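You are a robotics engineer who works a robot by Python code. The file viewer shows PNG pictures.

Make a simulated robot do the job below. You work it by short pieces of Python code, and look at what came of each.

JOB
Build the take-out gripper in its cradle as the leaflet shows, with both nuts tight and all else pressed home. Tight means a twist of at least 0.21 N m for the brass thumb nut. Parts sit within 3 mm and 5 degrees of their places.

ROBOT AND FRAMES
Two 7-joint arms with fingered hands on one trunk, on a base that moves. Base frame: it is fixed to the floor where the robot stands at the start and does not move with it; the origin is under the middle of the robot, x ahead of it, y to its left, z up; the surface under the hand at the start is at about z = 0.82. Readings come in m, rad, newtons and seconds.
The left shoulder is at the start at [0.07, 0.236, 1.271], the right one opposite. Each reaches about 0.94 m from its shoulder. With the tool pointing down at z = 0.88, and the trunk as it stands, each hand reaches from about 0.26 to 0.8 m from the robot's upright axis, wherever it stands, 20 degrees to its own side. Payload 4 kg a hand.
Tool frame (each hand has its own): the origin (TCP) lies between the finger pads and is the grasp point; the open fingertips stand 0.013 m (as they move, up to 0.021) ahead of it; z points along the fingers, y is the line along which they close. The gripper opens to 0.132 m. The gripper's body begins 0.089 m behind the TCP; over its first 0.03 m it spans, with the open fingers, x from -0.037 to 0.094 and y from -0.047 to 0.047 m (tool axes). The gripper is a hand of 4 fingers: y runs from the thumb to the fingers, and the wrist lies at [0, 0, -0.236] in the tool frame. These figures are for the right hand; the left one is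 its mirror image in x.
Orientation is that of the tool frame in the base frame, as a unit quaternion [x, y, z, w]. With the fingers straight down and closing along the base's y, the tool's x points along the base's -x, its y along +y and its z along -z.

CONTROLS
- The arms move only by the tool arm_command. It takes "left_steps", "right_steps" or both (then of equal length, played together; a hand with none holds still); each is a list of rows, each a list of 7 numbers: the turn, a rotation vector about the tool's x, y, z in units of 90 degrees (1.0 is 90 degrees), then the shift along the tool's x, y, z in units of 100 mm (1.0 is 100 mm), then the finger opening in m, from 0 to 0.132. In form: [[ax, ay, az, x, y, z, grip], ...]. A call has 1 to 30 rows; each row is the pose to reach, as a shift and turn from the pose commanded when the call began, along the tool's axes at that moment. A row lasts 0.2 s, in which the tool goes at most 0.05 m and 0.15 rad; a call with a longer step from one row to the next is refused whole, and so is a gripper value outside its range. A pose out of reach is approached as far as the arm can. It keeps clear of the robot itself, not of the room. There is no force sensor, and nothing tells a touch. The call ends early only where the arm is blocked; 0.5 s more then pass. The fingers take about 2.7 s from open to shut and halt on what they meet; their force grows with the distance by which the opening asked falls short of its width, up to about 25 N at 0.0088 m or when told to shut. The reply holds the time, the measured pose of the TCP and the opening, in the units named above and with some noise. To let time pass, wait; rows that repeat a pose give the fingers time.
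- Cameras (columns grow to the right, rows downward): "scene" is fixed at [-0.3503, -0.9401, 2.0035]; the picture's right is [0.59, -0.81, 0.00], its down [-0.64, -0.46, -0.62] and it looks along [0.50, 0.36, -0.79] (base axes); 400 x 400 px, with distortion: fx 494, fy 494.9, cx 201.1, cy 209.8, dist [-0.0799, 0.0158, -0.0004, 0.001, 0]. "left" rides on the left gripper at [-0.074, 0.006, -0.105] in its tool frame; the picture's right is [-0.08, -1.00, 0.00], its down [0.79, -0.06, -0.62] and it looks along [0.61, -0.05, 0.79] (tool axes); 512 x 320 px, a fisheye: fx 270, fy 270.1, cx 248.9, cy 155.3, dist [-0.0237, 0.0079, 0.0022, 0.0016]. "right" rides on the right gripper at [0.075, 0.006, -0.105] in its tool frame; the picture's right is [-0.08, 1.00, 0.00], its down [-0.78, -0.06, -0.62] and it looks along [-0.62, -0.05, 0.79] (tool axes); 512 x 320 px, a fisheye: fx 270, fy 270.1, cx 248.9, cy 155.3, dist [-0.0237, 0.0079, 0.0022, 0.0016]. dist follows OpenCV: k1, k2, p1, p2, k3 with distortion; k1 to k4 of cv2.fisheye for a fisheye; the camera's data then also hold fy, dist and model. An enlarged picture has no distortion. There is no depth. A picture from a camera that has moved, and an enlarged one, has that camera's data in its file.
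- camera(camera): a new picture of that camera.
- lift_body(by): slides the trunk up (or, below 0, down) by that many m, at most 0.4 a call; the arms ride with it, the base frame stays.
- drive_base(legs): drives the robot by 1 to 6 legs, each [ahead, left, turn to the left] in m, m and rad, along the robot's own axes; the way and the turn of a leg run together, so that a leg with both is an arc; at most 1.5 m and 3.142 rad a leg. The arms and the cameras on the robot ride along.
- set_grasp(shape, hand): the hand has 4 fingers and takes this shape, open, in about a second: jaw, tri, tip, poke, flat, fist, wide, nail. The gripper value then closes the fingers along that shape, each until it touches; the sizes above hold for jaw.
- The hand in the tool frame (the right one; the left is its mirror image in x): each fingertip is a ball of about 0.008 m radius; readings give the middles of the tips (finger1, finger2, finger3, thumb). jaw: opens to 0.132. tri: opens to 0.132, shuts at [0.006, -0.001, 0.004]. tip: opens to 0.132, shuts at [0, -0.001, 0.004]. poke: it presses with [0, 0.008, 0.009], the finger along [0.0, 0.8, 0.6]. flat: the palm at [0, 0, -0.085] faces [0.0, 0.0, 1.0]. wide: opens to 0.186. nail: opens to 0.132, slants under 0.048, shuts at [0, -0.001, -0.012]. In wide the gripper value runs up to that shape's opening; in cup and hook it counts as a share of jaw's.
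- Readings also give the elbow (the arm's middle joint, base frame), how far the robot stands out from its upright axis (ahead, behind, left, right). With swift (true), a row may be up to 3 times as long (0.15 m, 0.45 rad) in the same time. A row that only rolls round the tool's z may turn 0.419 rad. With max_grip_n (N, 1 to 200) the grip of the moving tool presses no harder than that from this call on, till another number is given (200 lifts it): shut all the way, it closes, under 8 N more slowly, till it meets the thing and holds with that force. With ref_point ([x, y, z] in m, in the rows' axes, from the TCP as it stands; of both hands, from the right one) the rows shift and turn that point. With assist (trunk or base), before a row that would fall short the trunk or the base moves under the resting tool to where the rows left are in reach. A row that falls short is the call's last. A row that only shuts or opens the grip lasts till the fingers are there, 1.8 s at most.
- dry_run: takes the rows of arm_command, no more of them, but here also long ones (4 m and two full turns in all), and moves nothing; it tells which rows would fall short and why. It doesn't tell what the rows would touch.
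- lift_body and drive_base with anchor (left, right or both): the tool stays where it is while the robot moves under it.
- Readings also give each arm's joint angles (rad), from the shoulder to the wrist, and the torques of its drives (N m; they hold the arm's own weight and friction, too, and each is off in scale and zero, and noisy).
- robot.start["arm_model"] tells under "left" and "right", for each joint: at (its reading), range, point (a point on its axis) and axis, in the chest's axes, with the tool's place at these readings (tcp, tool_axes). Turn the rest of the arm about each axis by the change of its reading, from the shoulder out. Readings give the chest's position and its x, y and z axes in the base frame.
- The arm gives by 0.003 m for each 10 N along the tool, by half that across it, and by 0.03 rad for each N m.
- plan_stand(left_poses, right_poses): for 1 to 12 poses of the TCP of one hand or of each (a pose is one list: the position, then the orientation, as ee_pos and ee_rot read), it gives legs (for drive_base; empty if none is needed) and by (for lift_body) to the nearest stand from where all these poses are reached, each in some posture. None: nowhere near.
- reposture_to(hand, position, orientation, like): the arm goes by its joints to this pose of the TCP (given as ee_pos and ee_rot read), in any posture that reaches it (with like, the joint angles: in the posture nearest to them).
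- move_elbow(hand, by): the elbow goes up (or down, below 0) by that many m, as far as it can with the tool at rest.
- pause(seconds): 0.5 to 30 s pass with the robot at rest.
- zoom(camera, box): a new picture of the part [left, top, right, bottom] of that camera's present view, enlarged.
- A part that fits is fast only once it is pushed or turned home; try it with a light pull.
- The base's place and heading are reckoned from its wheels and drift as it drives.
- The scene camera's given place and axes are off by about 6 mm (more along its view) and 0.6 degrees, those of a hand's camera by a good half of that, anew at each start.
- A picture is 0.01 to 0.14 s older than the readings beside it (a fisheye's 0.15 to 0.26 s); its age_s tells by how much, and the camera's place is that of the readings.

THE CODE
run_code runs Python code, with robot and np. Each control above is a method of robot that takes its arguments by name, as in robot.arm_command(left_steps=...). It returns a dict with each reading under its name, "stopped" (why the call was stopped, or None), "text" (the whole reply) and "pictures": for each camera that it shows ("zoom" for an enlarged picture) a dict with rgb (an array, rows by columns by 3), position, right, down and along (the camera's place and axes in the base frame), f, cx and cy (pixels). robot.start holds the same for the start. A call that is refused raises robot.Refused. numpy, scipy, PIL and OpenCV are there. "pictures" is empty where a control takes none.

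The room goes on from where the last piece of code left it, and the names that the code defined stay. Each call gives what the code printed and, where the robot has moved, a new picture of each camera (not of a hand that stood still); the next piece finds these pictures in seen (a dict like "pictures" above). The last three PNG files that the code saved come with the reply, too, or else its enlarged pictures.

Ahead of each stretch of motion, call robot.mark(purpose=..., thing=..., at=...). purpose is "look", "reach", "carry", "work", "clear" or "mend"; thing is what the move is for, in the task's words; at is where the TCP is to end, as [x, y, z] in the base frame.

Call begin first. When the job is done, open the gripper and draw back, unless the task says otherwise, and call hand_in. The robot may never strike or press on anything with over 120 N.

Request:
begin()

```text
The code runs in /workdir/runs/start0.
t: 0.0
left_ee_pos: [0.4848, -0.0244, 1.141]
left_ee_rot: [0.0, 1.0, 0.001, -0.001]
left_gripper_width: 0.1317
left_shape: jaw
left_fingertips: [[-0.023, 0.0732, 0.0057], [0.0, 0.0742, 0.0047], [0.0235, 0.0741, 0.0054], [0.0, -0.0753, 0.0037]]
left_joint angles: [2.351, 0.075, -2.011, 1.667, -1.119, 0.738, -1.553]
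left_joint torques: [18.21, 3.11, 7.25, -3.64, 0.2, -0.07, 0.03]
left_elbow: [0.3289, 0.2325, 1.5087]
right_ee_pos: [0.4077, -0.4658, 1.0951]
right_ee_rot: [-0.001, 1.0, 0.001, -0.001]
right_gripper_width: 0.1321
right_shape: jaw
right_fingertips: [[0.0236, 0.074, 0.0051], [-0.0001, 0.0739, 0.0047], [-0.0228, 0.0737, 0.0055], [-0.0001, -0.0749, 0.0052]]
right_joint angles: [-0.122, 2.122, 0.14, 2.007, -1.314, 0.487, 0.574]
right_joint torques: [9.34, 14.76, 7.81, -2.25, 0.03, -0.13, 0.16]
right_elbow: [0.1254, -0.526, 1.4498]
trunk travel left (down, up): [-0.75, 0.19]
robot x, y, heading: [0.0036, -0.0001, -0.0]
stands out: [0.585, 0.288, 0.305, 0.615]
chest position: [0.0035, -0.0026, 1.2708]
chest axes: [[1.0, 0.0, -0.0029], [0.0, 1.0, 0.0018], [0.0029, -0.0018, 1.0]]
at 0 s; pictures: scene, right, left
```

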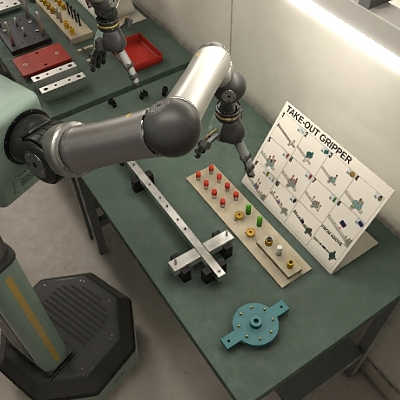

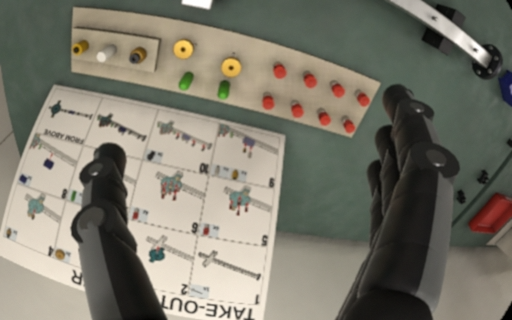

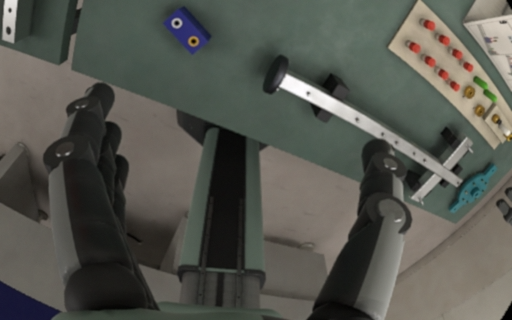

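```python
from PIL import Image
import cv2
def save(p,name):
    Image.fromarray(p['rgb']).save(name)
print(robot.start.keys())
for k,v in robot.start['pictures'].items():
    print(k,{a:(b if a!='rgb' else b.shape) for a,b in v.items()})
r=robot.zoom(camera='scene',box=[240,95,400,275]); save(r['pictures']['zoom'],'a.png'); print(r['text'])
r=robot.zoom(camera='right',box=[0,80,290,320]); 
Image.fromarray(r['pictures']['zoom']['rgb']).rotate(180).save('b.png'); print(r['text'])
r=robot.zoom(camera='scene',box=[110,150,320,360]); save(r['pictures']['zoom'],'c.png'); print(r['text'])
print(robot.start['arm_model'])
```

```text
dict_keys(['stopped', 'text', 't', 'left_ee_pos', 'left_ee_rot', 'left_gripper_width', 'left_shape', 'left_fingertips', 'left_joint angles', 'left_joint torques', 'left_elbow', 'right_ee_pos', 'right_ee_rot', 'right_gripper_width', 'right_shape', 'right_fingertips', 'right_joint angles', 'right_joint torques', 'right_elbow', 'trunk travel left (down, up)', 'robot x, y, heading', 'stands out', 'chest position', 'chest axes', 'pictures', 'arm_model'])
scene {'position': array([-0.3503, -0.9401,  2.0035]), 'right': array([ 0.5866, -0.8099,  0.    ]), 'down': array([-0.636 , -0.4607, -0.6191]), 'along': array([ 0.5014,  0.3631, -0.7853]), 'f': 494.0, 'cx': 201.1, 'cy': 209.8, 'fy': 494.9, 'dist': array([-0.0799,  0.0158, -0.0004,  0.001 ,  0.    ]), 'model': 'radial', 'age_s': 0.029, 'rgb': (400, 400, 3)}
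right {'position': array([ 0.3337, -0.4598,  1.1995]), 'right': array([ 7.630e-02,  9.971e-01, -1.000e-04]), 'down': array([ 0.7857, -0.0601,  0.6156]), 'along': array([ 0.6138, -0.0471, -0.788 ]), 'f': 270.0, 'cx': 248.9, 'cy': 155.3, 'fy': 270.1, 'dist': array([-0.0237,  0.0079,  0.0022,  0.0016]), 'model': 'fisheye', 'age_s': 0.168, 'rgb': (320, 512, 3)}
left {'position': array([ 0.5587, -0.0185,  1.2461]), 'right': array([ 0.0787, -0.9969, -0.001 ]), 'down': array([-0.7848, -0.0625,  0.6165]), 'along': array([-0.6147, -0.0477, -0.7873]), 'f': 270.0, 'cx': 248.9, 'cy': 155.3, 'fy': 270.1, 'dist': array([-0.0237,  0.0079,  0.0022,  0.0016]), 'model': 'fisheye', 'age_s': 0.208, 'rgb': (320, 512, 3)}
2.19 times; it has an f, cx and cy of its own
1.01 times; it has an f, cx and cy of its own
1.88 times; it has an f, cx and cy of its own
{'left': {'at': [2.35148, 0.0747, -2.01132, 1.66679, -1.11963, 0.73793, -1.55369], 'range': [[-1.15192, 2.96706], [-0.40143, 2.56563], [-2.56563, 2.56563], [0.03491, 2.51327], [-1.46608, 1.46608], [-2.00713, 2.00713], [-3.00197, 3.00197]], 'point': [[0.0663, 0.1646, 0.0002], [0.0663, 0.2378, 0.0], [0.1399, 0.2457, 0.0734], [0.3226, 0.2358, 0.2366], [0.424, -0.0182, 0.1684], [0.4771, -0.0193, 0.1106], [0.4774, -0.0194, 0.0556]], 'axis': [[0.0, -1.0, 0.0018], [-0.7059, 0.0013, 0.7083], [-0.7064, -0.0759, -0.7038], [0.616, 0.424, -0.664], [-0.7365, 0.0109, -0.6763], [0.0171, 0.9999, -0.0025], [-0.0047, 0.0026, 1.0]], 'slides': [False, False, False, False, False, False, False], 'tcp': [0.4782, -0.0199, -0.1257], 'tool_axes': [[-1.0, 0.0, -0.0047], [0.0, 1.0, -0.0026], [0.0047, -0.0026, -1.0]]}, 'right': {'at': [-0.122, 2.12145, 0.13893, 2.00678, -1.31476, 0.48677, 0.57404], 'range': [[-1.15192, 2.96706], [-0.40143, 2.56563], [-2.56563, 2.56563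], [0.03491, 2.51327], [-1.46608, 1.46608], [-2.00713, 2.00713], [-3.00197, 3.00197]], 'point': [[0.0663, -0.16, 0.0008], [0.0663, -0.2332, 0.0009], [0.0728, -0.3219, 0.0552], [0.1192, -0.5266, 0.1819], [0.3802, -0.4308, 0.1348], [0.4004, -0.4618, 0.0656], [0.4007, -0.4619, 0.0106]], 'axis': [[0.0, -1.0, 0.0018], [-0.9929, 0.0002, 0.1189], [0.0622, -0.8512, 0.5211], [-0.0371, 0.5198, 0.8535], [0.4776, -0.741, 0.472], [0.8398, 0.543, 0.0026], [0.0048, -0.0027, -1.0]], 'slides': [False, False, False, False, False, False, False], 'tcp': [0.4015, -0.4624, -0.1707], 'tool_axes': [[-1.0, 0.0, -0.0048], [0.0, 1.0, -0.0026], [0.0048, -0.0027, -1.0]]}}
at 0 s; pictures: a.png, b.png, c.png
```

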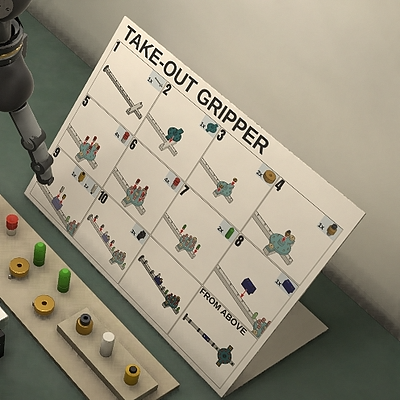

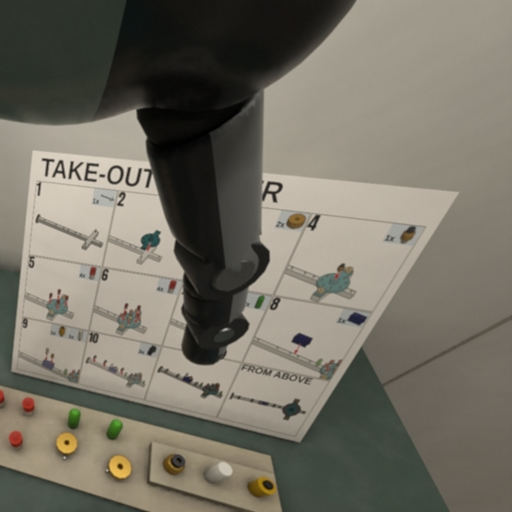

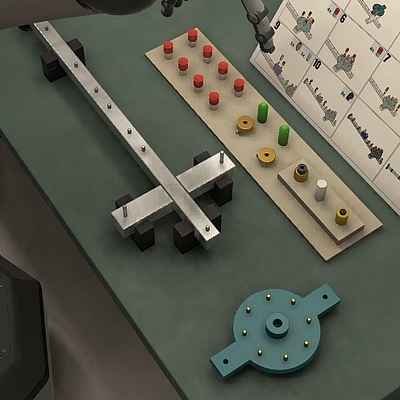

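```python
def zm(cam,cx,cy,h):
    r=robot.zoom(camera=cam,box=[cx-h,cy-h,cx+h,cy+h]); return r['pictures']['zoom']
def grid(ims,nc,name):
    h=max(i.shape[0] for i in ims);w=max(i.shape[1] for i in ims)
    nr=(len(ims)+nc-1)//nc
    G=np.zeros((nr*h,nc*w,3),np.uint8)
    for k,i in enumerate(ims):
        G[(k//nc)*h:(k//nc)*h+i.shape[0],(k%nc)*w:(k%nc)*w+i.shape[1]]=i
    Image.fromarray(G).save(name)
def up(im,s): return cv2.resize(im,None,fx=s,fy=s,interpolation=cv2.INTER_CUBIC)
cs=[(290,131),(310,148),(331,166),(357,187),(276,153),(294,170),(314,187),(338,212),(265,178),(283,190),(302,208),(324,228)]
ims=[zm('scene',x,y,20)['rgb'] for x,y in cs]
print(ims[0].shape)
grid(ims[0:4],2,'a.png');grid(ims[4:8],2,'b.png');grid(ims[8:12],2,'c.png')
```

```text
(400, 400, 3)
at 0 s; pictures: a.png, b.png, c.png
```

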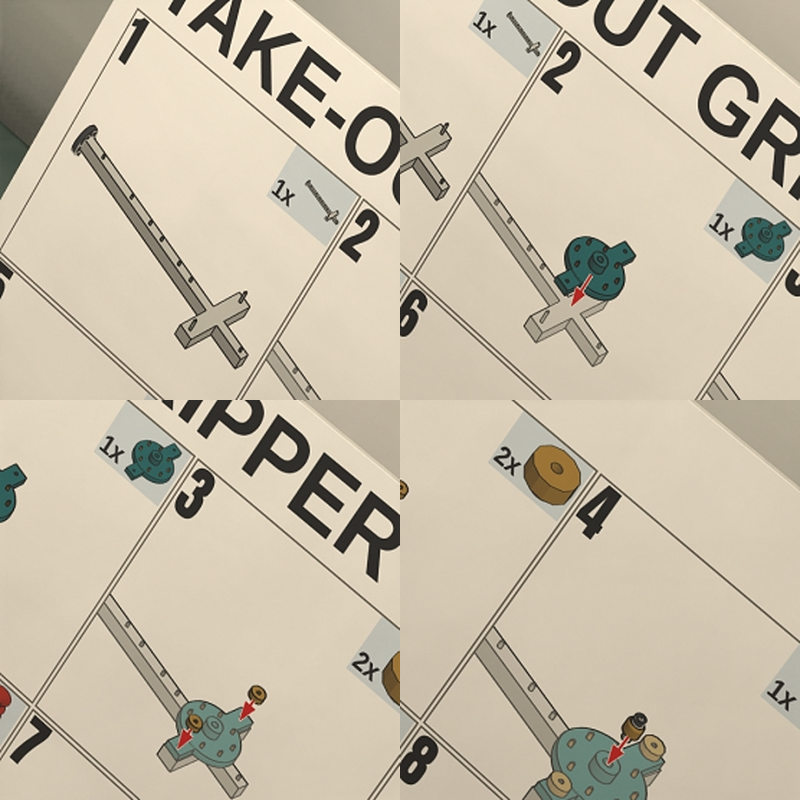

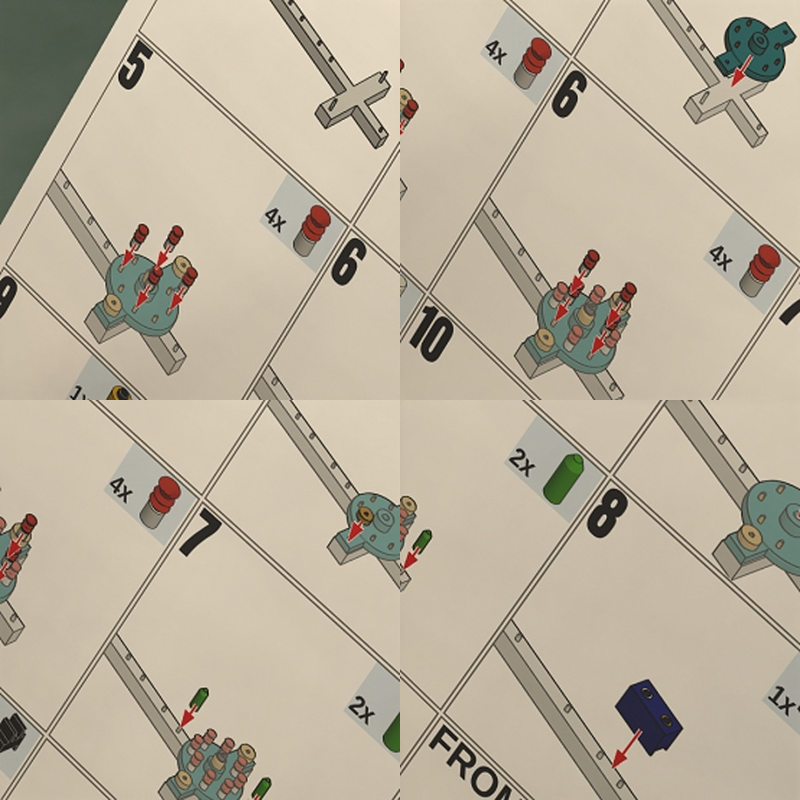

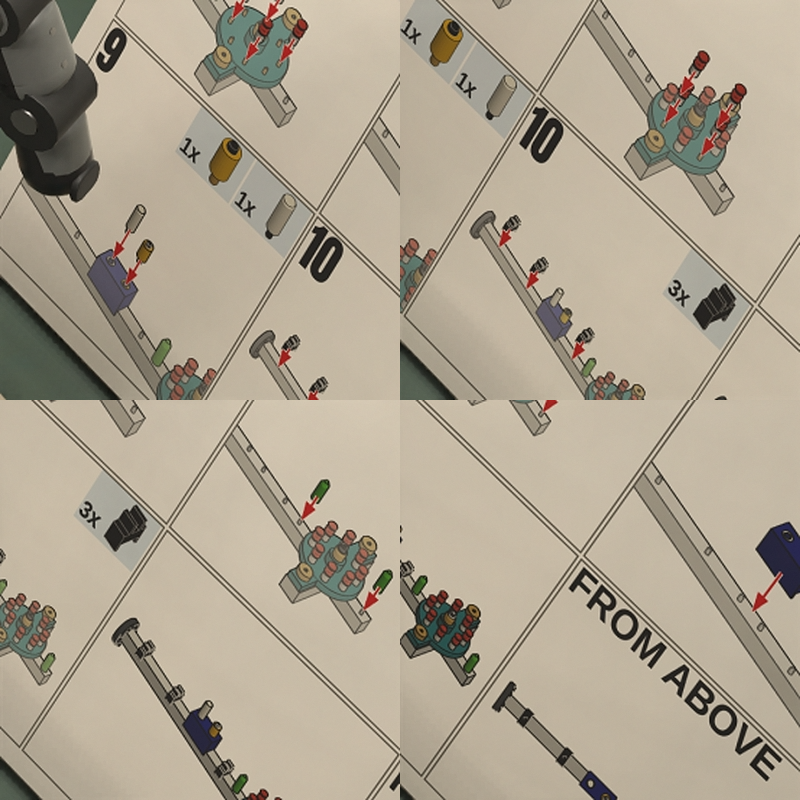

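```python
cs=[(362,200),(340,222),(305,222),(326,248),(306,200),(325,243)]
ims=[zm('scene',x,y,h)['rgb'] for x,y,h in [(358,197,18),(338,222,18),(306,222,20),(326,246,22)]]
grid(ims,2,'a.png')
ims=[zm('scene',x,y,h)['rgb'] for x,y,h in [(215,187,30),(250,222,24),(280,255,24),(255,326,40)]]
grid(ims,2,'b.png')
ims=[zm('scene',x,y,h)['rgb'] for x,y,h in [(140,97,36),(150,185,33),(175,220,30),(203,255,36)]]
grid(ims,2,'c.png')
```

```text
at 0 s; pictures: a.png, b.png, c.png
```

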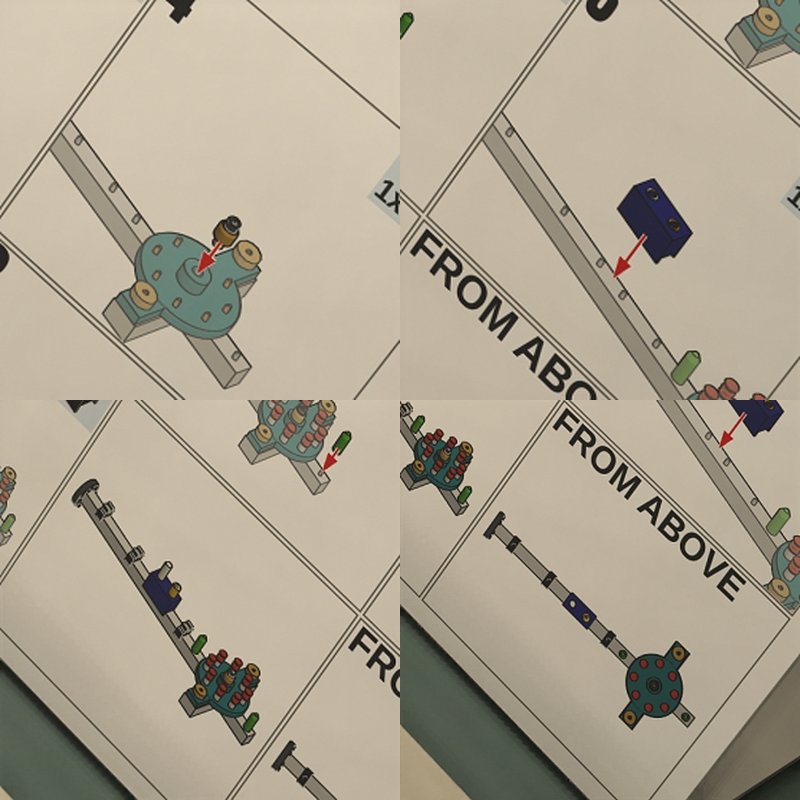

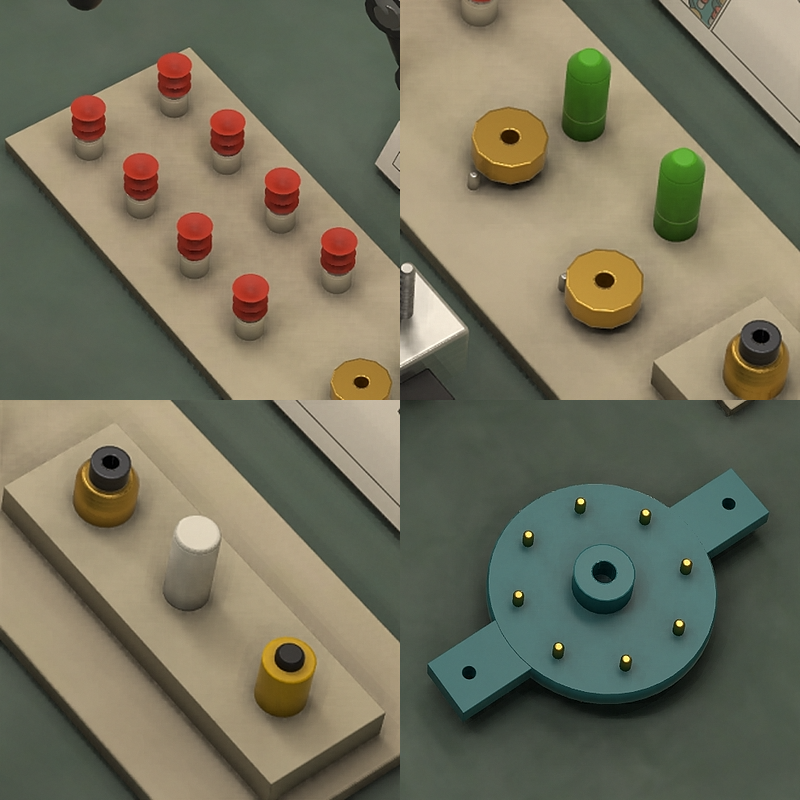

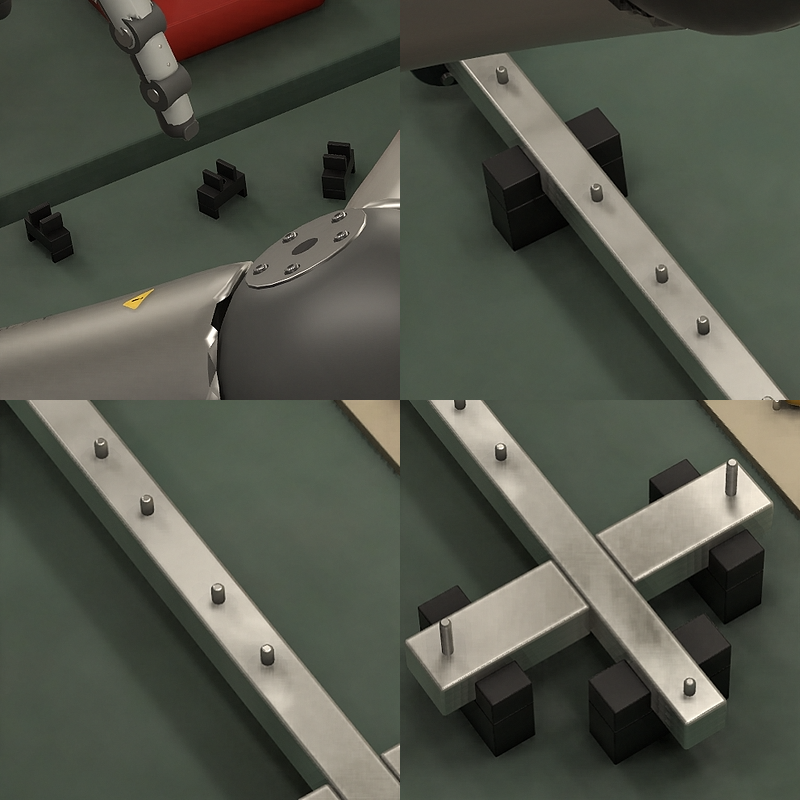

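```python
Z={}
def zs(key,cam,x,y,h):
    p=zm(cam,x,y,h); Z[key]=p; return p['rgb']
ims=[zs('l0_block','left',188,30,30),zs('l0_beam1','left',310,95,50),zs('l0_beam2','left',380,135,45),zs('l0_cross','left',445,170,45)]
print(ims[0].shape,{a:b for a,b in Z['l0_block'].items() if a!='rgb'})
grid(ims,2,'a.png')
ims=[zs('r0_cups','right',315,95,60),zs('r0_nuts','right',205,68,42),zs('r0_ins','right',110,50,42),zs('r0_clips','right',475,175,36)]
grid(ims,2,'b.png')
ims=[zs('s0_clip1','scene',113,103,10),zs('s0_clip2','scene',144,95,10),zs('s0_clip3','scene',165,91,10),zs('s0_nut','scene',240,215,8)]
grid(ims,2,'c.png')
```

```text
(512, 512, 3) {'position': array([ 0.5587, -0.0185,  1.2461]), 'right': array([ 0.0787, -0.9969, -0.001 ]), 'down': array([-0.7848, -0.0625,  0.6165]), 'along': array([-0.6147, -0.0477, -0.7873]), 'f': 1623.6, 'cx': 679.9, 'cy': 1114.8, 'age_s': 0.208}
at 0 s; pictures: a.png, b.png, c.png
```

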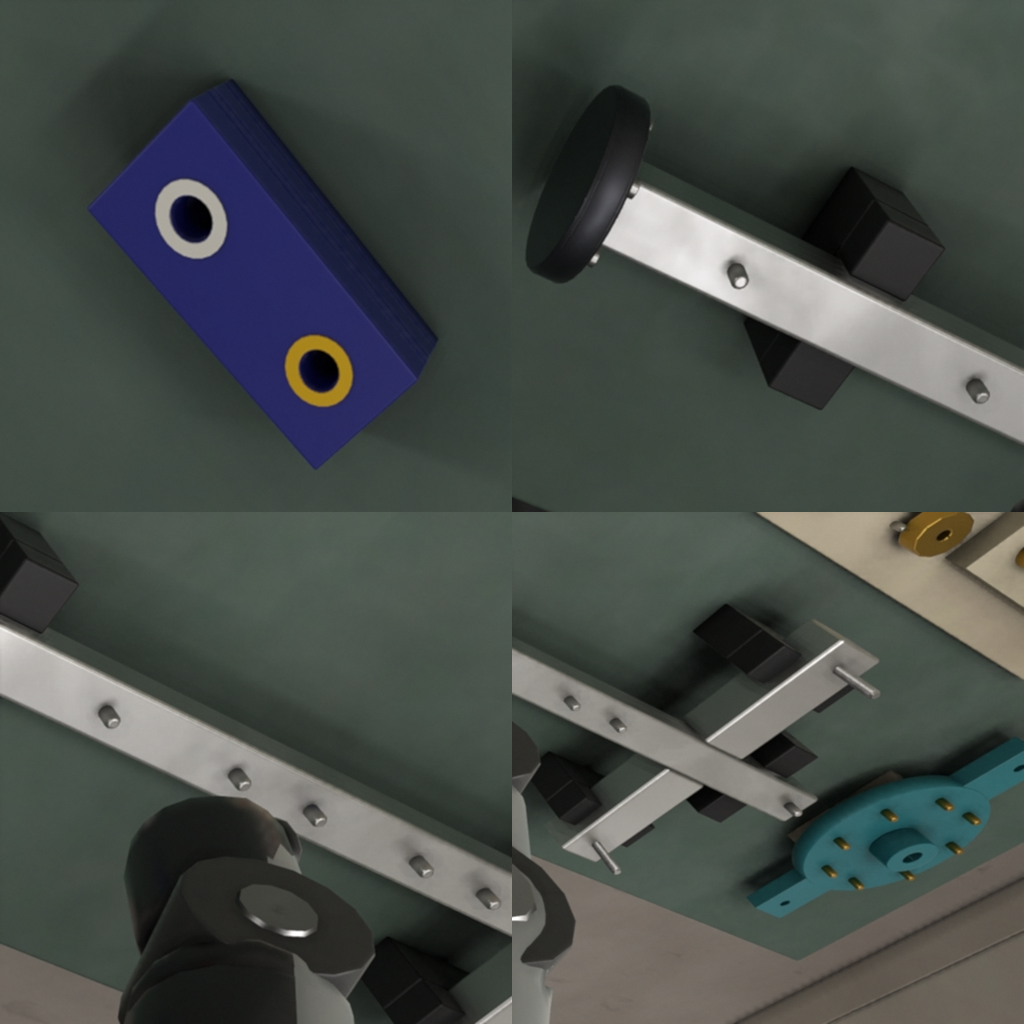

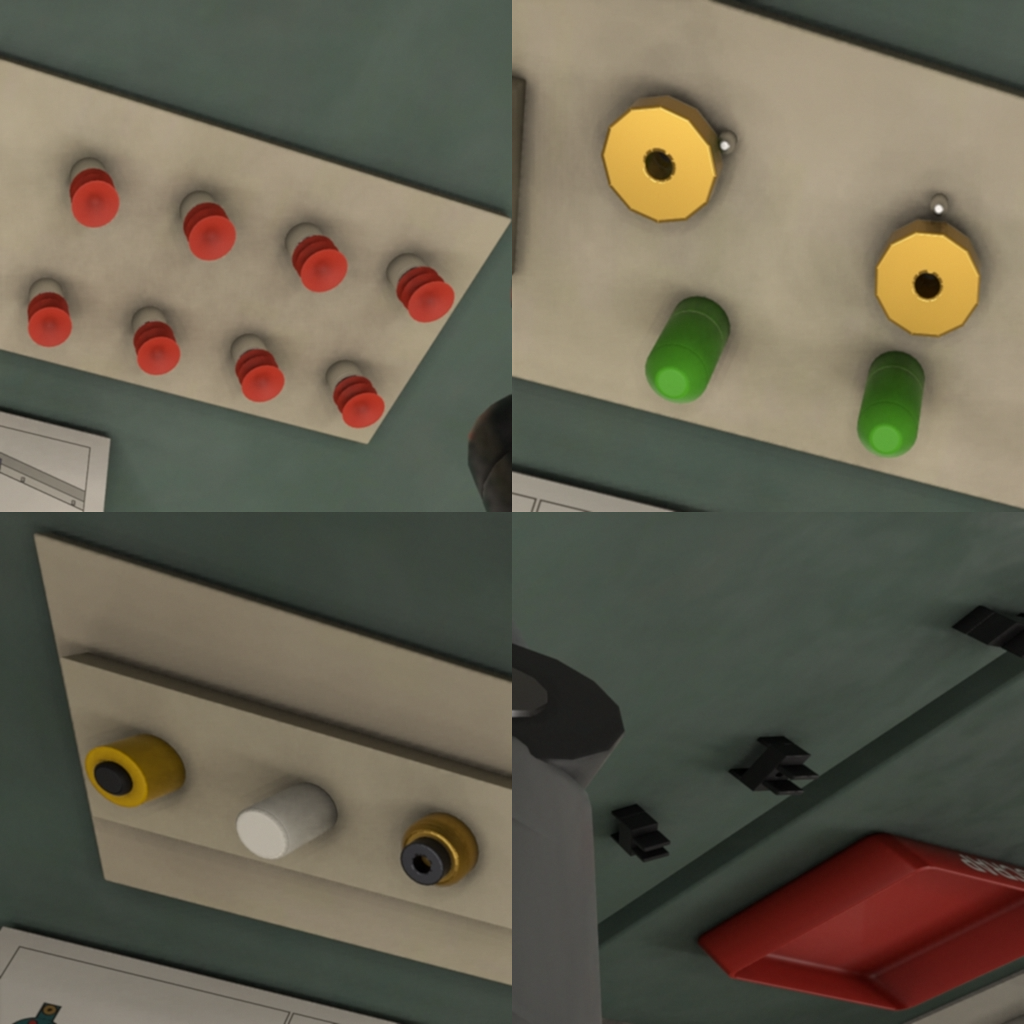

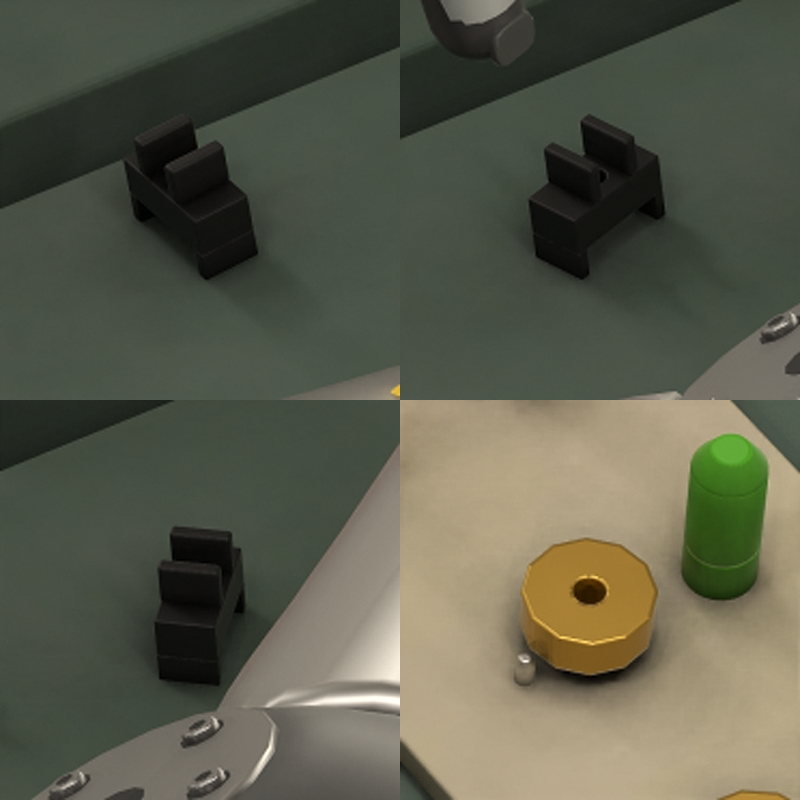

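```python
for i in range(4):
    r=robot.camera(camera='right'); p=r['pictures']['right']
    print(p['position'],p['along'],p['age_s'],list(r.keys()))
print(r['text'])
print(robot.start['right_ee_pos'],robot.start['right_ee_rot'])
r=robot.dry_run(right_steps=[[0,0,0,0,0,0,0.132]]); print(r['text'], r.keys())
print([m for m in dir(robot) if not m.startswith('_')])
```

```text
[ 0.3337 -0.4598  1.1995] [ 0.6138 -0.0471 -0.788 ] 0.168 ['stopped', 'text', 'taken', 'pictures']
[ 0.3337 -0.4598  1.1995] [ 0.6138 -0.0471 -0.788 ] 0.168 ['stopped', 'text', 'taken', 'pictures']
[ 0.3337 -0.4598  1.1995] [ 0.6138 -0.0471 -0.788 ] 0.168 ['stopped', 'text', 'taken', 'pictures']
[ 0.3337 -0.4598  1.1995] [ 0.6138 -0.0471 -0.788 ] 0.168 ['stopped', 'text', 'taken', 'pictures']
taken
[0.4077, -0.4658, 1.0951] [-0.001, 1.0, 0.001, -0.001]
every row is in reach
right fingertips at the last pose, as now bent (base frame): [[0.384, -0.391, 1.092], [0.407, -0.391, 1.092], [0.43, -0.391, 1.092], [0.407, -0.54, 1.093]] dict_keys(['stopped', 'text', 'every row is in reach', 'right fingertips at the last pose, as now bent (base frame)', 'pictures'])
['Refused', 'start']
at 0 s; pictures: scene
```

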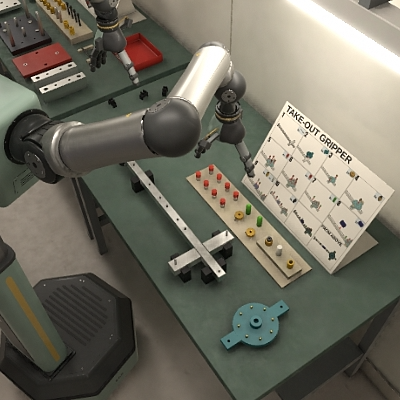

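```python
from scipy.spatial.transform import Rotation as Rot
from scipy.optimize import least_squares
np.set_printoptions(precision=4,suppress=True,linewidth=160)
def camR(p):
    M=np.stack([p['right'],p['down'],p['along']],1).astype(float)
    U,_,Vt=np.linalg.svd(M); return U@Vt
def cam2pix(p,Xc):
    Xc=np.atleast_2d(Xc); x=Xc[:,0]/Xc[:,2]; y=Xc[:,1]/Xc[:,2]
    m=p.get('model')
    if m=='fisheye':
        rr=np.hypot(Xc[:,0],Xc[:,1]); th=np.arctan2(rr,Xc[:,2]); k=p['dist']
        td=th*(1+k[0]*th**2+k[1]*th**4+k[2]*th**6+k[3]*th**8)
        x=Xc[:,0]/np.maximum(rr,1e-9)*td; y=Xc[:,1]/np.maximum(rr,1e-9)*td
    elif m=='radial':
        k1,k2,p1,p2,k3=p['dist']; r2=x*x+y*y; s=1+k1*r2+k2*r2**2+k3*r2**3
        x,y=x*s+2*p1*x*y+p2*(r2+2*x*x), y*s+p1*(r2+2*y*y)+2*p2*x*y
    return np.stack([p['f']*x+p['cx'],p.get('fy',p['f'])*y+p['cy']],1)
def proj0(p,X):
    return cam2pix(p,(np.atleast_2d(X)-p['position'])@camR(p))
def ray0(p,uv):
    d=np.array([(uv[0]-p['cx'])/p['f'],(uv[1]-p['cy'])/p['f'],1.0]); d=camR(p)@d; return d/np.linalg.norm(d)
def tri0(obs):
    A=np.zeros((3,3));b=np.zeros(3)
    for p,uv in obs:
        d=ray0(p,uv);M=np.eye(3)-np.outer(d,d);A+=M;b+=M@p['position']
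    X=np.linalg.solve(A,b)
    return X,[float(np.linalg.norm(np.cross(X-p['position'],ray0(p,uv)))) for p,uv in obs]
def onz0(p,uv,z):
    d=ray0(p,uv); return p['position']+d*(z-p['position'][2])/d[2]
for key,(x,y,h) in dict(s0_cups=(215,187,30),s0_nuts=(250,222,24),s0_ins=(280,255,24),s0_plate=(255,326,40),s0_clips=(140,97,36),s0_b1=(150,185,33),s0_b2=(175,220,30),s0_cross=(203,255,36)).items():
    zs(key,'scene',x,y,h)
T={}
T['cupA1']=[('s0_cups',(88,107)),('r0_cups',(430,301))]
T['cupA4']=[('s0_cups',(251,286)),('r0_cups',(95,203))]
T['cupB1']=[('s0_cups',(174,64)),('r0_cups',(362,408))]
T['cupB4']=[('s0_cups',(339,240)),('r0_cups',(50,325))]
T['nut1']=[('s0_nuts',(110,136)),('r0_nuts',(415,286))]
T['nut2']=[('s0_nuts',(205,280)),('r0_nuts',(147,165)),('l0_cross',(432,23))]
T['g1']=[('s0_nuts',(189,56)),('r0_nuts',(374,439))]
T['g2']=[('s0_nuts',(284,157)),('r0_nuts',(160,382))]
T['fit']=[('s0_ins',(110,62)),('r0_ins',(423,351))]
T['white']=[('s0_ins',(197,133)),('r0_ins',(261,322))]
T['yel']=[('s0_ins',(290,254)),('r0_ins',(111,266))]
T['p1']=[('s0_b1',(102,69)),('l0_beam1',(228,282))]
T['p2']=[('s0_b1',(196,188)),('l0_beam1',(470,396))]
T['p3']=[('s0_b1',(261,268)),('l0_beam2',(243,272))]
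T['p4']=[('s0_b1',(303,320)),('l0_beam2',(320,308))]
T['p5']=[('s0_b2',(218,188)),('l0_beam2',(427,359))]
T['p6']=[('s0_b2',(267,249)),('l0_beam2',(494,391))]
T['p7']=[('s0_cross',(290,282)),('l0_cross',(287,301))]
T['studN']=[('s0_cross',(46,222)),('l0_cross',(105,358))]
T['studF']=[('s0_cross',(333,63)),('l0_cross',(364,181))]
T['hub']=[('s0_plate',(204,171)),('l0_cross',(400,345))]
T['holeN']=[('s0_plate',(69,272)),('l0_cross',(274,392))]
T['holeF']=[('s0_plate',(328,103)),('l0_cross',(508,256))]
P0={}
for k,o in T.items():
    X,e=tri0([(Z[a],b) for a,b in o]);P0[k]=X;print(k,X,np.round(np.array(e)*1000,1))
print(onz0(Z['l0_block'],(191,218),0.85),onz0(Z['l0_block'],(319,371),0.85))
print([onz0(Z['s0_clips'],uv,0.835) for uv in [(48,228),(221,182),(338,166)]])
```

```text
cupA1 [ 0.5564 -0.2656  0.7733] [5.1 5.1]
cupA4 [ 0.4781 -0.4236  0.8179] [0.6 0.6]
cupB1 [ 0.6514 -0.2588  0.716 ] [0.1 0.1]
cupB4 [ 0.5277 -0.4423  0.8188] [3.1 3.1]
nut1 [ 0.4658 -0.4952  0.8134] [2.3 2.3]
nut2 [ 0.415  -0.5603  0.8383] [4.8 8.8 7.5]
g1 [ 0.4966 -0.5088  0.8413] [4. 4.]
g2 [ 0.4727 -0.5632  0.8478] [3.9 3.9]
fit [ 0.4188 -0.626   0.8512] [3.2 3.2]
white [ 0.4013 -0.6689  0.8665] [3.6 3.6]
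yel [ 0.3828 -0.7159  0.8577] [3.1 3.1]
p1 [ 0.3953 -0.1296  0.8712] [6.3 6.3]
p2 [ 0.3591 -0.2246  0.873 ] [5.5 5.5]
p3 [ 0.336  -0.2855  0.8749] [5.5 5.5]
p4 [ 0.3217 -0.3235  0.8758] [5.3 5.3]
p5 [ 0.3004 -0.3797  0.877 ] [5.2 5.2]
p6 [ 0.2863 -0.417   0.8778] [5.2 5.2]
p7 [ 0.2263 -0.5756  0.8815] [5.1 5.1]
studN [ 0.1772 -0.4658  0.8966] [6.4 6.4]
studF [ 0.3362 -0.5269  0.8967] [3.8 3.8]
hub [ 0.1686 -0.7278  0.8605] [6. 6.]
holeN [ 0.0891 -0.6982  0.8447] [6.8 6.8]
holeF [ 0.2478 -0.758   0.8444] [5. 5.]
[0.4867 0.0823 0.85  ] [0.4577 0.0565 0.85  ]
[array([0.6111, 0.1588, 0.835 ]), array([0.7157, 0.0963, 0.835 ]), array([0.7756, 0.0427, 0.835 ])]
at 0 s; pictures: 052_zoom.png, 053_zoom.png, 054_zoom.png
```

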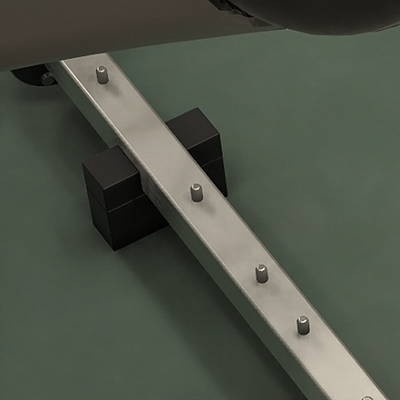

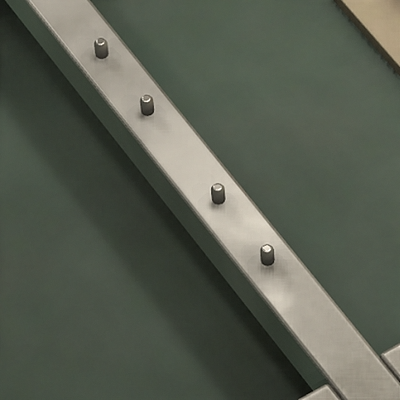

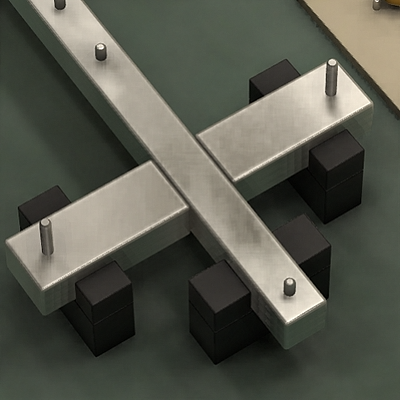

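```python
ims=[zs('l0_cups','left',438,52,42),zs('l0_nuts','left',480,95,28),zs('r0_beam','right',435,30,40),zs('r0_block','right',490,70,22)]
grid(ims,2,'a.png')
ims=[zs('l0_plate','left',475,187,28),zs('l0_cr2','left',443,168,36),zs('r0_cross','right',198,16,16),zs('r0_leaf','right',60,130,50)]
grid(ims,2,'b.png')
```

```text
Traceback (most recent call last):
  File "code7", line 2, in <module>
    ims=[zs('l0_cups','left',438,52,42),zs('l0_nuts','left',480,95,28),zs('r0_beam','right',435,30,40),zs('r0_block','right',490,70,22)]
                                                                       ~~^^^^^^^^^^^^^^^^^^^^^^^^^^^^^
  File "code4", line 6, in zs
    p=zm(cam,x,y,h); Z[key]=p; return p['rgb']
  File "code2", line 3, in zm
    r=robot.zoom(camera=cam,box=[cx-h,cy-h,cx+h,cy+h]); return r['pictures']['zoom']
Refused: -10 is not a number from 0 to 320
at 0 s; pictures: 055_zoom.png, 056_zoom.png
```

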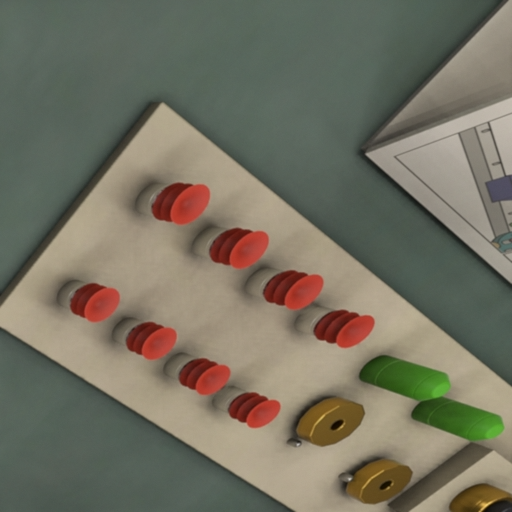

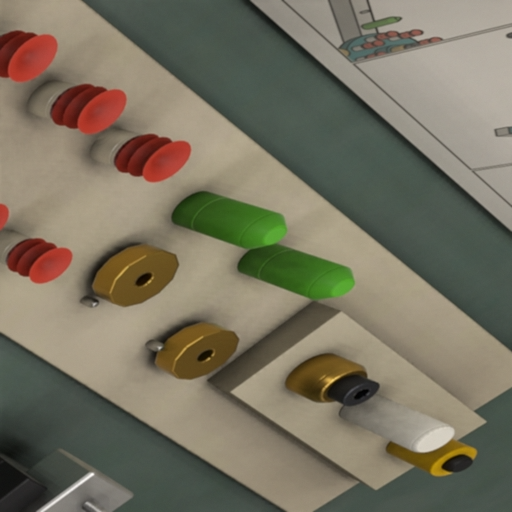

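```python
SZ={'scene':(400,400),'left':(512,320),'right':(512,320)}
def zm(cam,cx,cy,h):
    W,H=SZ[cam]; h=int(round(h)); h=min(h,H//2)
    cx=int(round(min(max(cx,h),W-h))); cy=int(round(min(max(cy,h),H-h)))
    p=robot.zoom(camera=cam,box=[cx-h,cy-h,cx+h,cy+h])['pictures']['zoom']; p['cam']=cam; return p
ims=[zs('r0_beam','right',435,30,40),zs('r0_block','right',490,70,22),zs('l0_plate','left',475,187,28),zs('l0_cr2','left',443,168,36)]
grid(ims,2,'a.png')
```

```text
at 0 s; pictures: a.png
```

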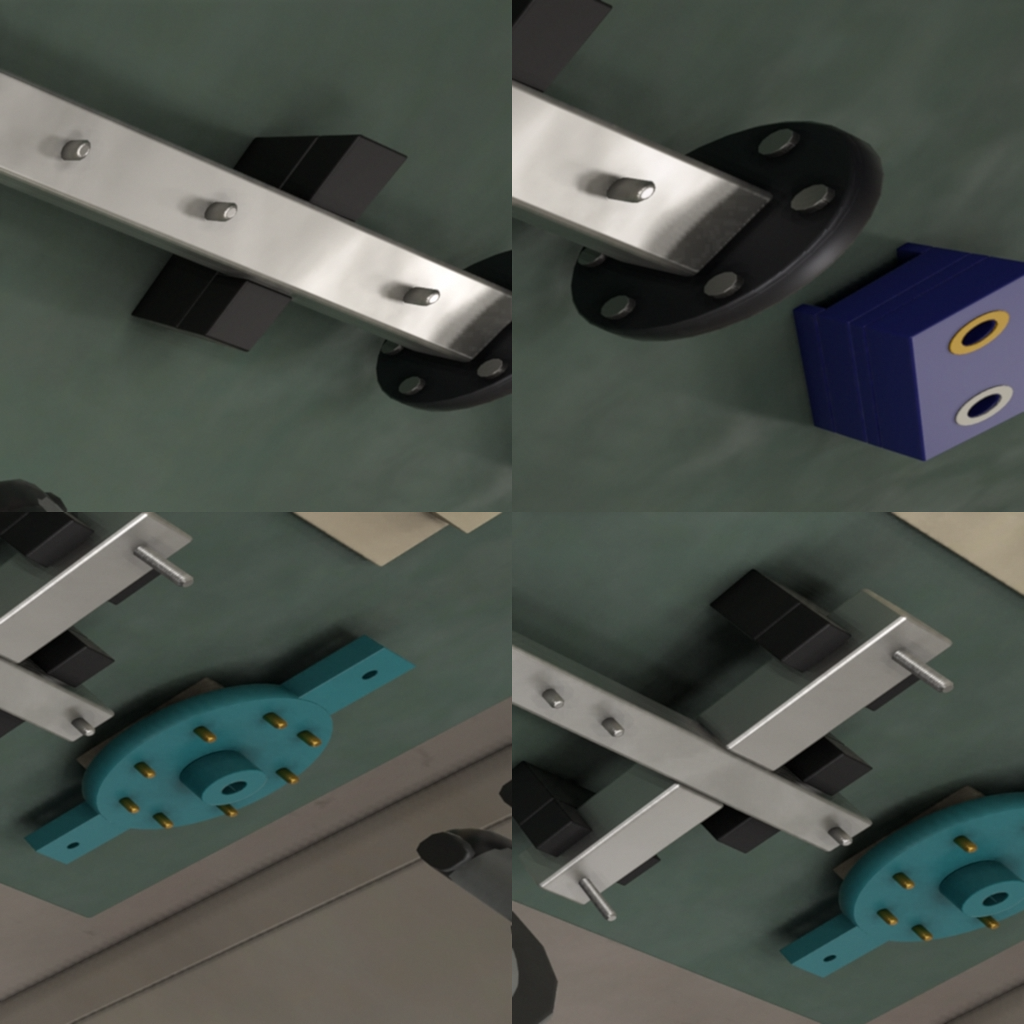

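```python
T['cupA1']+=[('l0_cups',(103,304))];T['cupA4']+=[('l0_cups',(263,413))]
T['cupB1']+=[('l0_cups',(190,203))];T['cupB4']+=[('l0_cups',(355,331))]
T['cupA2']=[('s0_cups',(141,165)),('r0_cups',(323,270)),('l0_cups',(159,343))]
T['cupA3']=[('s0_cups',(195,225)),('r0_cups',(211,237)),('l0_cups',(212,379))]
T['cupB2']=[('s0_cups',(228,121)),('r0_cups',(262,381)),('l0_cups',(249,249))]
T['cupB3']=[('s0_cups',(282,180)),('r0_cups',(158,354)),('l0_cups',(304,292))]
T['nut1']+=[('l0_nuts',(145,279))]; T['nut2']=T['nut2'][:2]+[('l0_nuts',(206,356))]
T['g1']+=[('l0_nuts',(279,233))];T['g2']+=[('l0_nuts',(347,284))]
T['fit']+=[('l0_nuts',(362,395))];T['white']+=[('l0_nuts',(434,439))];T['yel']+=[('l0_nuts',(460,464))]
T['p1']+=[('r0_block',(134,191))];T['p2']+=[('r0_beam',(230,211))];T['p3']+=[('r0_beam',(83,149))]
T['p7']=[T['p7'][0],('l0_cr2',(334,329))];T['studN']=[T['studN'][0],('l0_cr2',(100,405))];T['studF']=[T['studF'][0],('l0_cr2',(436,176))]
T['hub']=[T['hub'][0],('l0_plate',(235,276))];T['holeN']=[T['holeN'][0],('l0_plate',(73,333))];T['holeF']=[T['holeF'][0],('l0_plate',(370,163))]
T['blkY']=[('l0_block',(319,371)),('r0_block',(467,332))];T['blkW']=[('l0_block',(191,218)),('r0_block',(473,406))]
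T['trayc1']=[('s0_cups',(6,143)),('r0_cups',(511,217)),('l0_cups',(-1,325))]
T['trayc2']=[('s0_cups',(190,47)),('r0_cups',(368,443)),('l0_cups',(162,102))]
for k,o in T.items(): P0[k]=tri0([(Z[a],b) for a,b in o])[0]
for k,p in Z.items(): p['cam']={'s':'scene','l':'left','r':'right'}[k[0]]
CAL={c:np.zeros(6) for c in SZ}
def cpose(p,cal=None):
    c=(cal or CAL)[p['cam']]; R=camR(p); return p['position']+R@c[3:], R@Rot.from_rotvec(c[:3]).as_matrix()
def proj(p,X,cal=None):
    o,R=cpose(p,cal); return cam2pix(p,(np.atleast_2d(X)-o)@R)
def ray(p,uv):
    o,R=cpose(p); d=R@np.array([(uv[0]-p['cx'])/p['f'],(uv[1]-p['cy'])/p['f'],1.0]); return o,d/np.linalg.norm(d)
def onz(p,uv,z):
    o,d=ray(p,uv); return o+d*(z-o[2])/d[2]
def tri(obs):
    A=np.zeros((3,3));b=np.zeros(3)
    for p,uv in obs:
        o,d=ray(p,uv);M=np.eye(3)-np.outer(d,d);A+=M;b+=M@o
    X=np.linalg.solve(A,b)
    return X,[round(1000*float(np.linalg.norm(np.cross(X-ray(p,uv)[0],ray(p,uv)[1]))),2) for p,uv in obs]
LEV=[['cupA%d'%i for i in range(1,5)]+['cupB%d'%i for i in range(1,5)],['p%d'%i for i in range(1,8)],['nut1','nut2'],['g1','g2'],['studN','studF'],['holeN','holeF'],['blkY','blkW'],['trayc1','trayc2']]
names=list(T)
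def res(x):
    cal={c:x[6*i:6*i+6] for i,c in enumerate(SZ)}; P=dict(zip(names,x[18:].reshape(-1,3))); r=[]
    for k in names:
        for a,b in T[k]: r+=list((proj(Z[a],P[k],cal)[0]-b)/1.5)
    for c in SZ:
        s=1 if c=='scene' else .55
        r+=list(cal[c][:3]/(0.006*s))+list(cal[c][3:]/(0.004*s))
    for L in LEV:
        z=np.array([P[k][2] for k in L]); r+=list((z-z.mean())/0.0002)
    return np.array(r)
s=least_squares(res,np.r_[np.zeros(18),np.concatenate([P0[k] for k in names])],loss='soft_l1',x_scale=0.001)
CAL={c:s.x[6*i:6*i+6] for i,c in enumerate(SZ)}; P=dict(zip(names,s.x[18:].reshape(-1,3)))
print(CAL, s.cost)
for k in names: print(k,P[k],[np.round(proj(Z[a],P[k])[0]-b,1).tolist() for a,b in T[k]])
```

```text
{'scene': array([ 0.0056, -0.0049,  0.0067, -0.0004, -0.0053, -0.0023]), 'left': array([ 0.0006,  0.0032, -0.0063,  0.0043, -0.0004, -0.0011]), 'right': array([-0.001 , -0.0025, -0.0001,  0.002 , -0.0063,  0.0004])} 25.68080229415975
cupA1 [ 0.5037 -0.3019  0.861 ] [[0.5, 0.7], [0.3, 0.4], [-0.3, 0.1]]
cupA4 [ 0.4566 -0.4268  0.861 ] [[-0.3, 1.6], [0.5, 0.5], [0.5, 0.0]]
cupB1 [ 0.5499 -0.3191  0.8609] [[0.3, 1.1], [1.1, 1.2], [0.3, 0.6]]
cupB4 [ 0.5028 -0.4441  0.861 ] [[-0.1, 1.2], [0.3, 0.5], [0.0, -0.1]]
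nut1 [ 0.4504 -0.4916  0.8465] [[0.2, -0.5], [0.0, -1.0], [0.3, -0.9]]
nut2 [ 0.416  -0.5533  0.8465] [[-0.4, -0.7], [-0.3, -0.7], [0.4, -1.4]]
g1 [ 0.4807 -0.5045  0.8709] [[1.5, -0.6], [-0.2, 0.2], [-2.1, 0.3]]
g2 [ 0.4614 -0.5558  0.8709] [[1.1, -1.0], [-0.2, 0.7], [-1.9, 2.1]]
fit [ 0.4114 -0.6162  0.8694] [[-0.3, -0.7], [-1.0, -0.3], [-0.3, -1.3]]
white [ 0.3958 -0.6581  0.8805] [[0.3, -0.1], [0.6, -1.1], [0.7, -0.1]]
yel [ 0.3784 -0.7045  0.8701] [[-0.4, 0.4], [0.1, 0.0], [0.5, -0.1]]
p1 [ 0.4002 -0.1253  0.8874] [[-1.2, 0.0], [-0.3, -0.2], [-0.8, -0.2]]
p2 [ 0.3654 -0.2181  0.8873] [[-0.3, -1.1], [-0.4, 0.8], [-0.8, 0.2]]
p3 [ 0.3428 -0.2781  0.8873] [[-0.3, -0.3], [0.2, 0.3], [-0.1, 0.1]]
p4 [ 0.329  -0.3156  0.8873] [[0.1, -0.3], [0.0, 0.3]]
p5 [ 0.308  -0.3713  0.8873] [[0.1, -0.4], [0.0, 0.4]]
p6 [ 0.2941 -0.4082  0.8873] [[0.2, -0.3], [-0.0, 0.4]]
p7 [ 0.2347 -0.5661  0.8874] [[0.1, 0.4], [-0.2, -0.7]]
studN [ 0.1855 -0.4578  0.905 ] [[-0.3, -0.1], [0.4, 0.1]]
studF [ 0.343  -0.5172  0.9051] [[0.1, 0.2], [-0.1, -0.2]]
hub [ 0.1772 -0.7188  0.8658] [[0.0, -0.0], [-0.0, 0.0]]
holeN [ 0.0983 -0.6892  0.8491] [[-0.4, -0.1], [0.5, 0.3]]
holeF [ 0.2559 -0.7483  0.8491] [[0.1, 0.2], [-0.2, -0.4]]
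cupA2 [ 0.488  -0.3435  0.8609] [[-0.1, 0.8], [0.6, 0.1], [0.6, -0.2]]
cupA3 [ 0.4722 -0.3852  0.8609] [[-0.1, 1.0], [0.9, 0.2], [1.1, 0.2]]
cupB2 [ 0.5341 -0.361   0.8609] [[-0.3, 1.3], [0.5, 1.2], [0.3, 0.3]]
cupB3 [ 0.5183 -0.4026  0.861 ] [[0.4, 1.0], [0.5, 0.2], [-0.2, -0.3]]
blkY [0.4614 0.0501 0.861 ] [[0.4, -0.3], [0.6, 0.1]]
blkW [0.4894 0.0756 0.861 ] [[-0.2, -0.0], [-0.4, -0.4]]
trayc1 [ 0.4842 -0.2665  0.8323] [[0.1, -1.8], [-3.4, -2.0], [-4.8, -1.2]]
trayc2 [ 0.5872 -0.302   0.8322] [[-1.1, -1.1], [0.1, -0.1], [1.8, 0.5]]
at 0 s; pictures: none, as the robot has not moved
```

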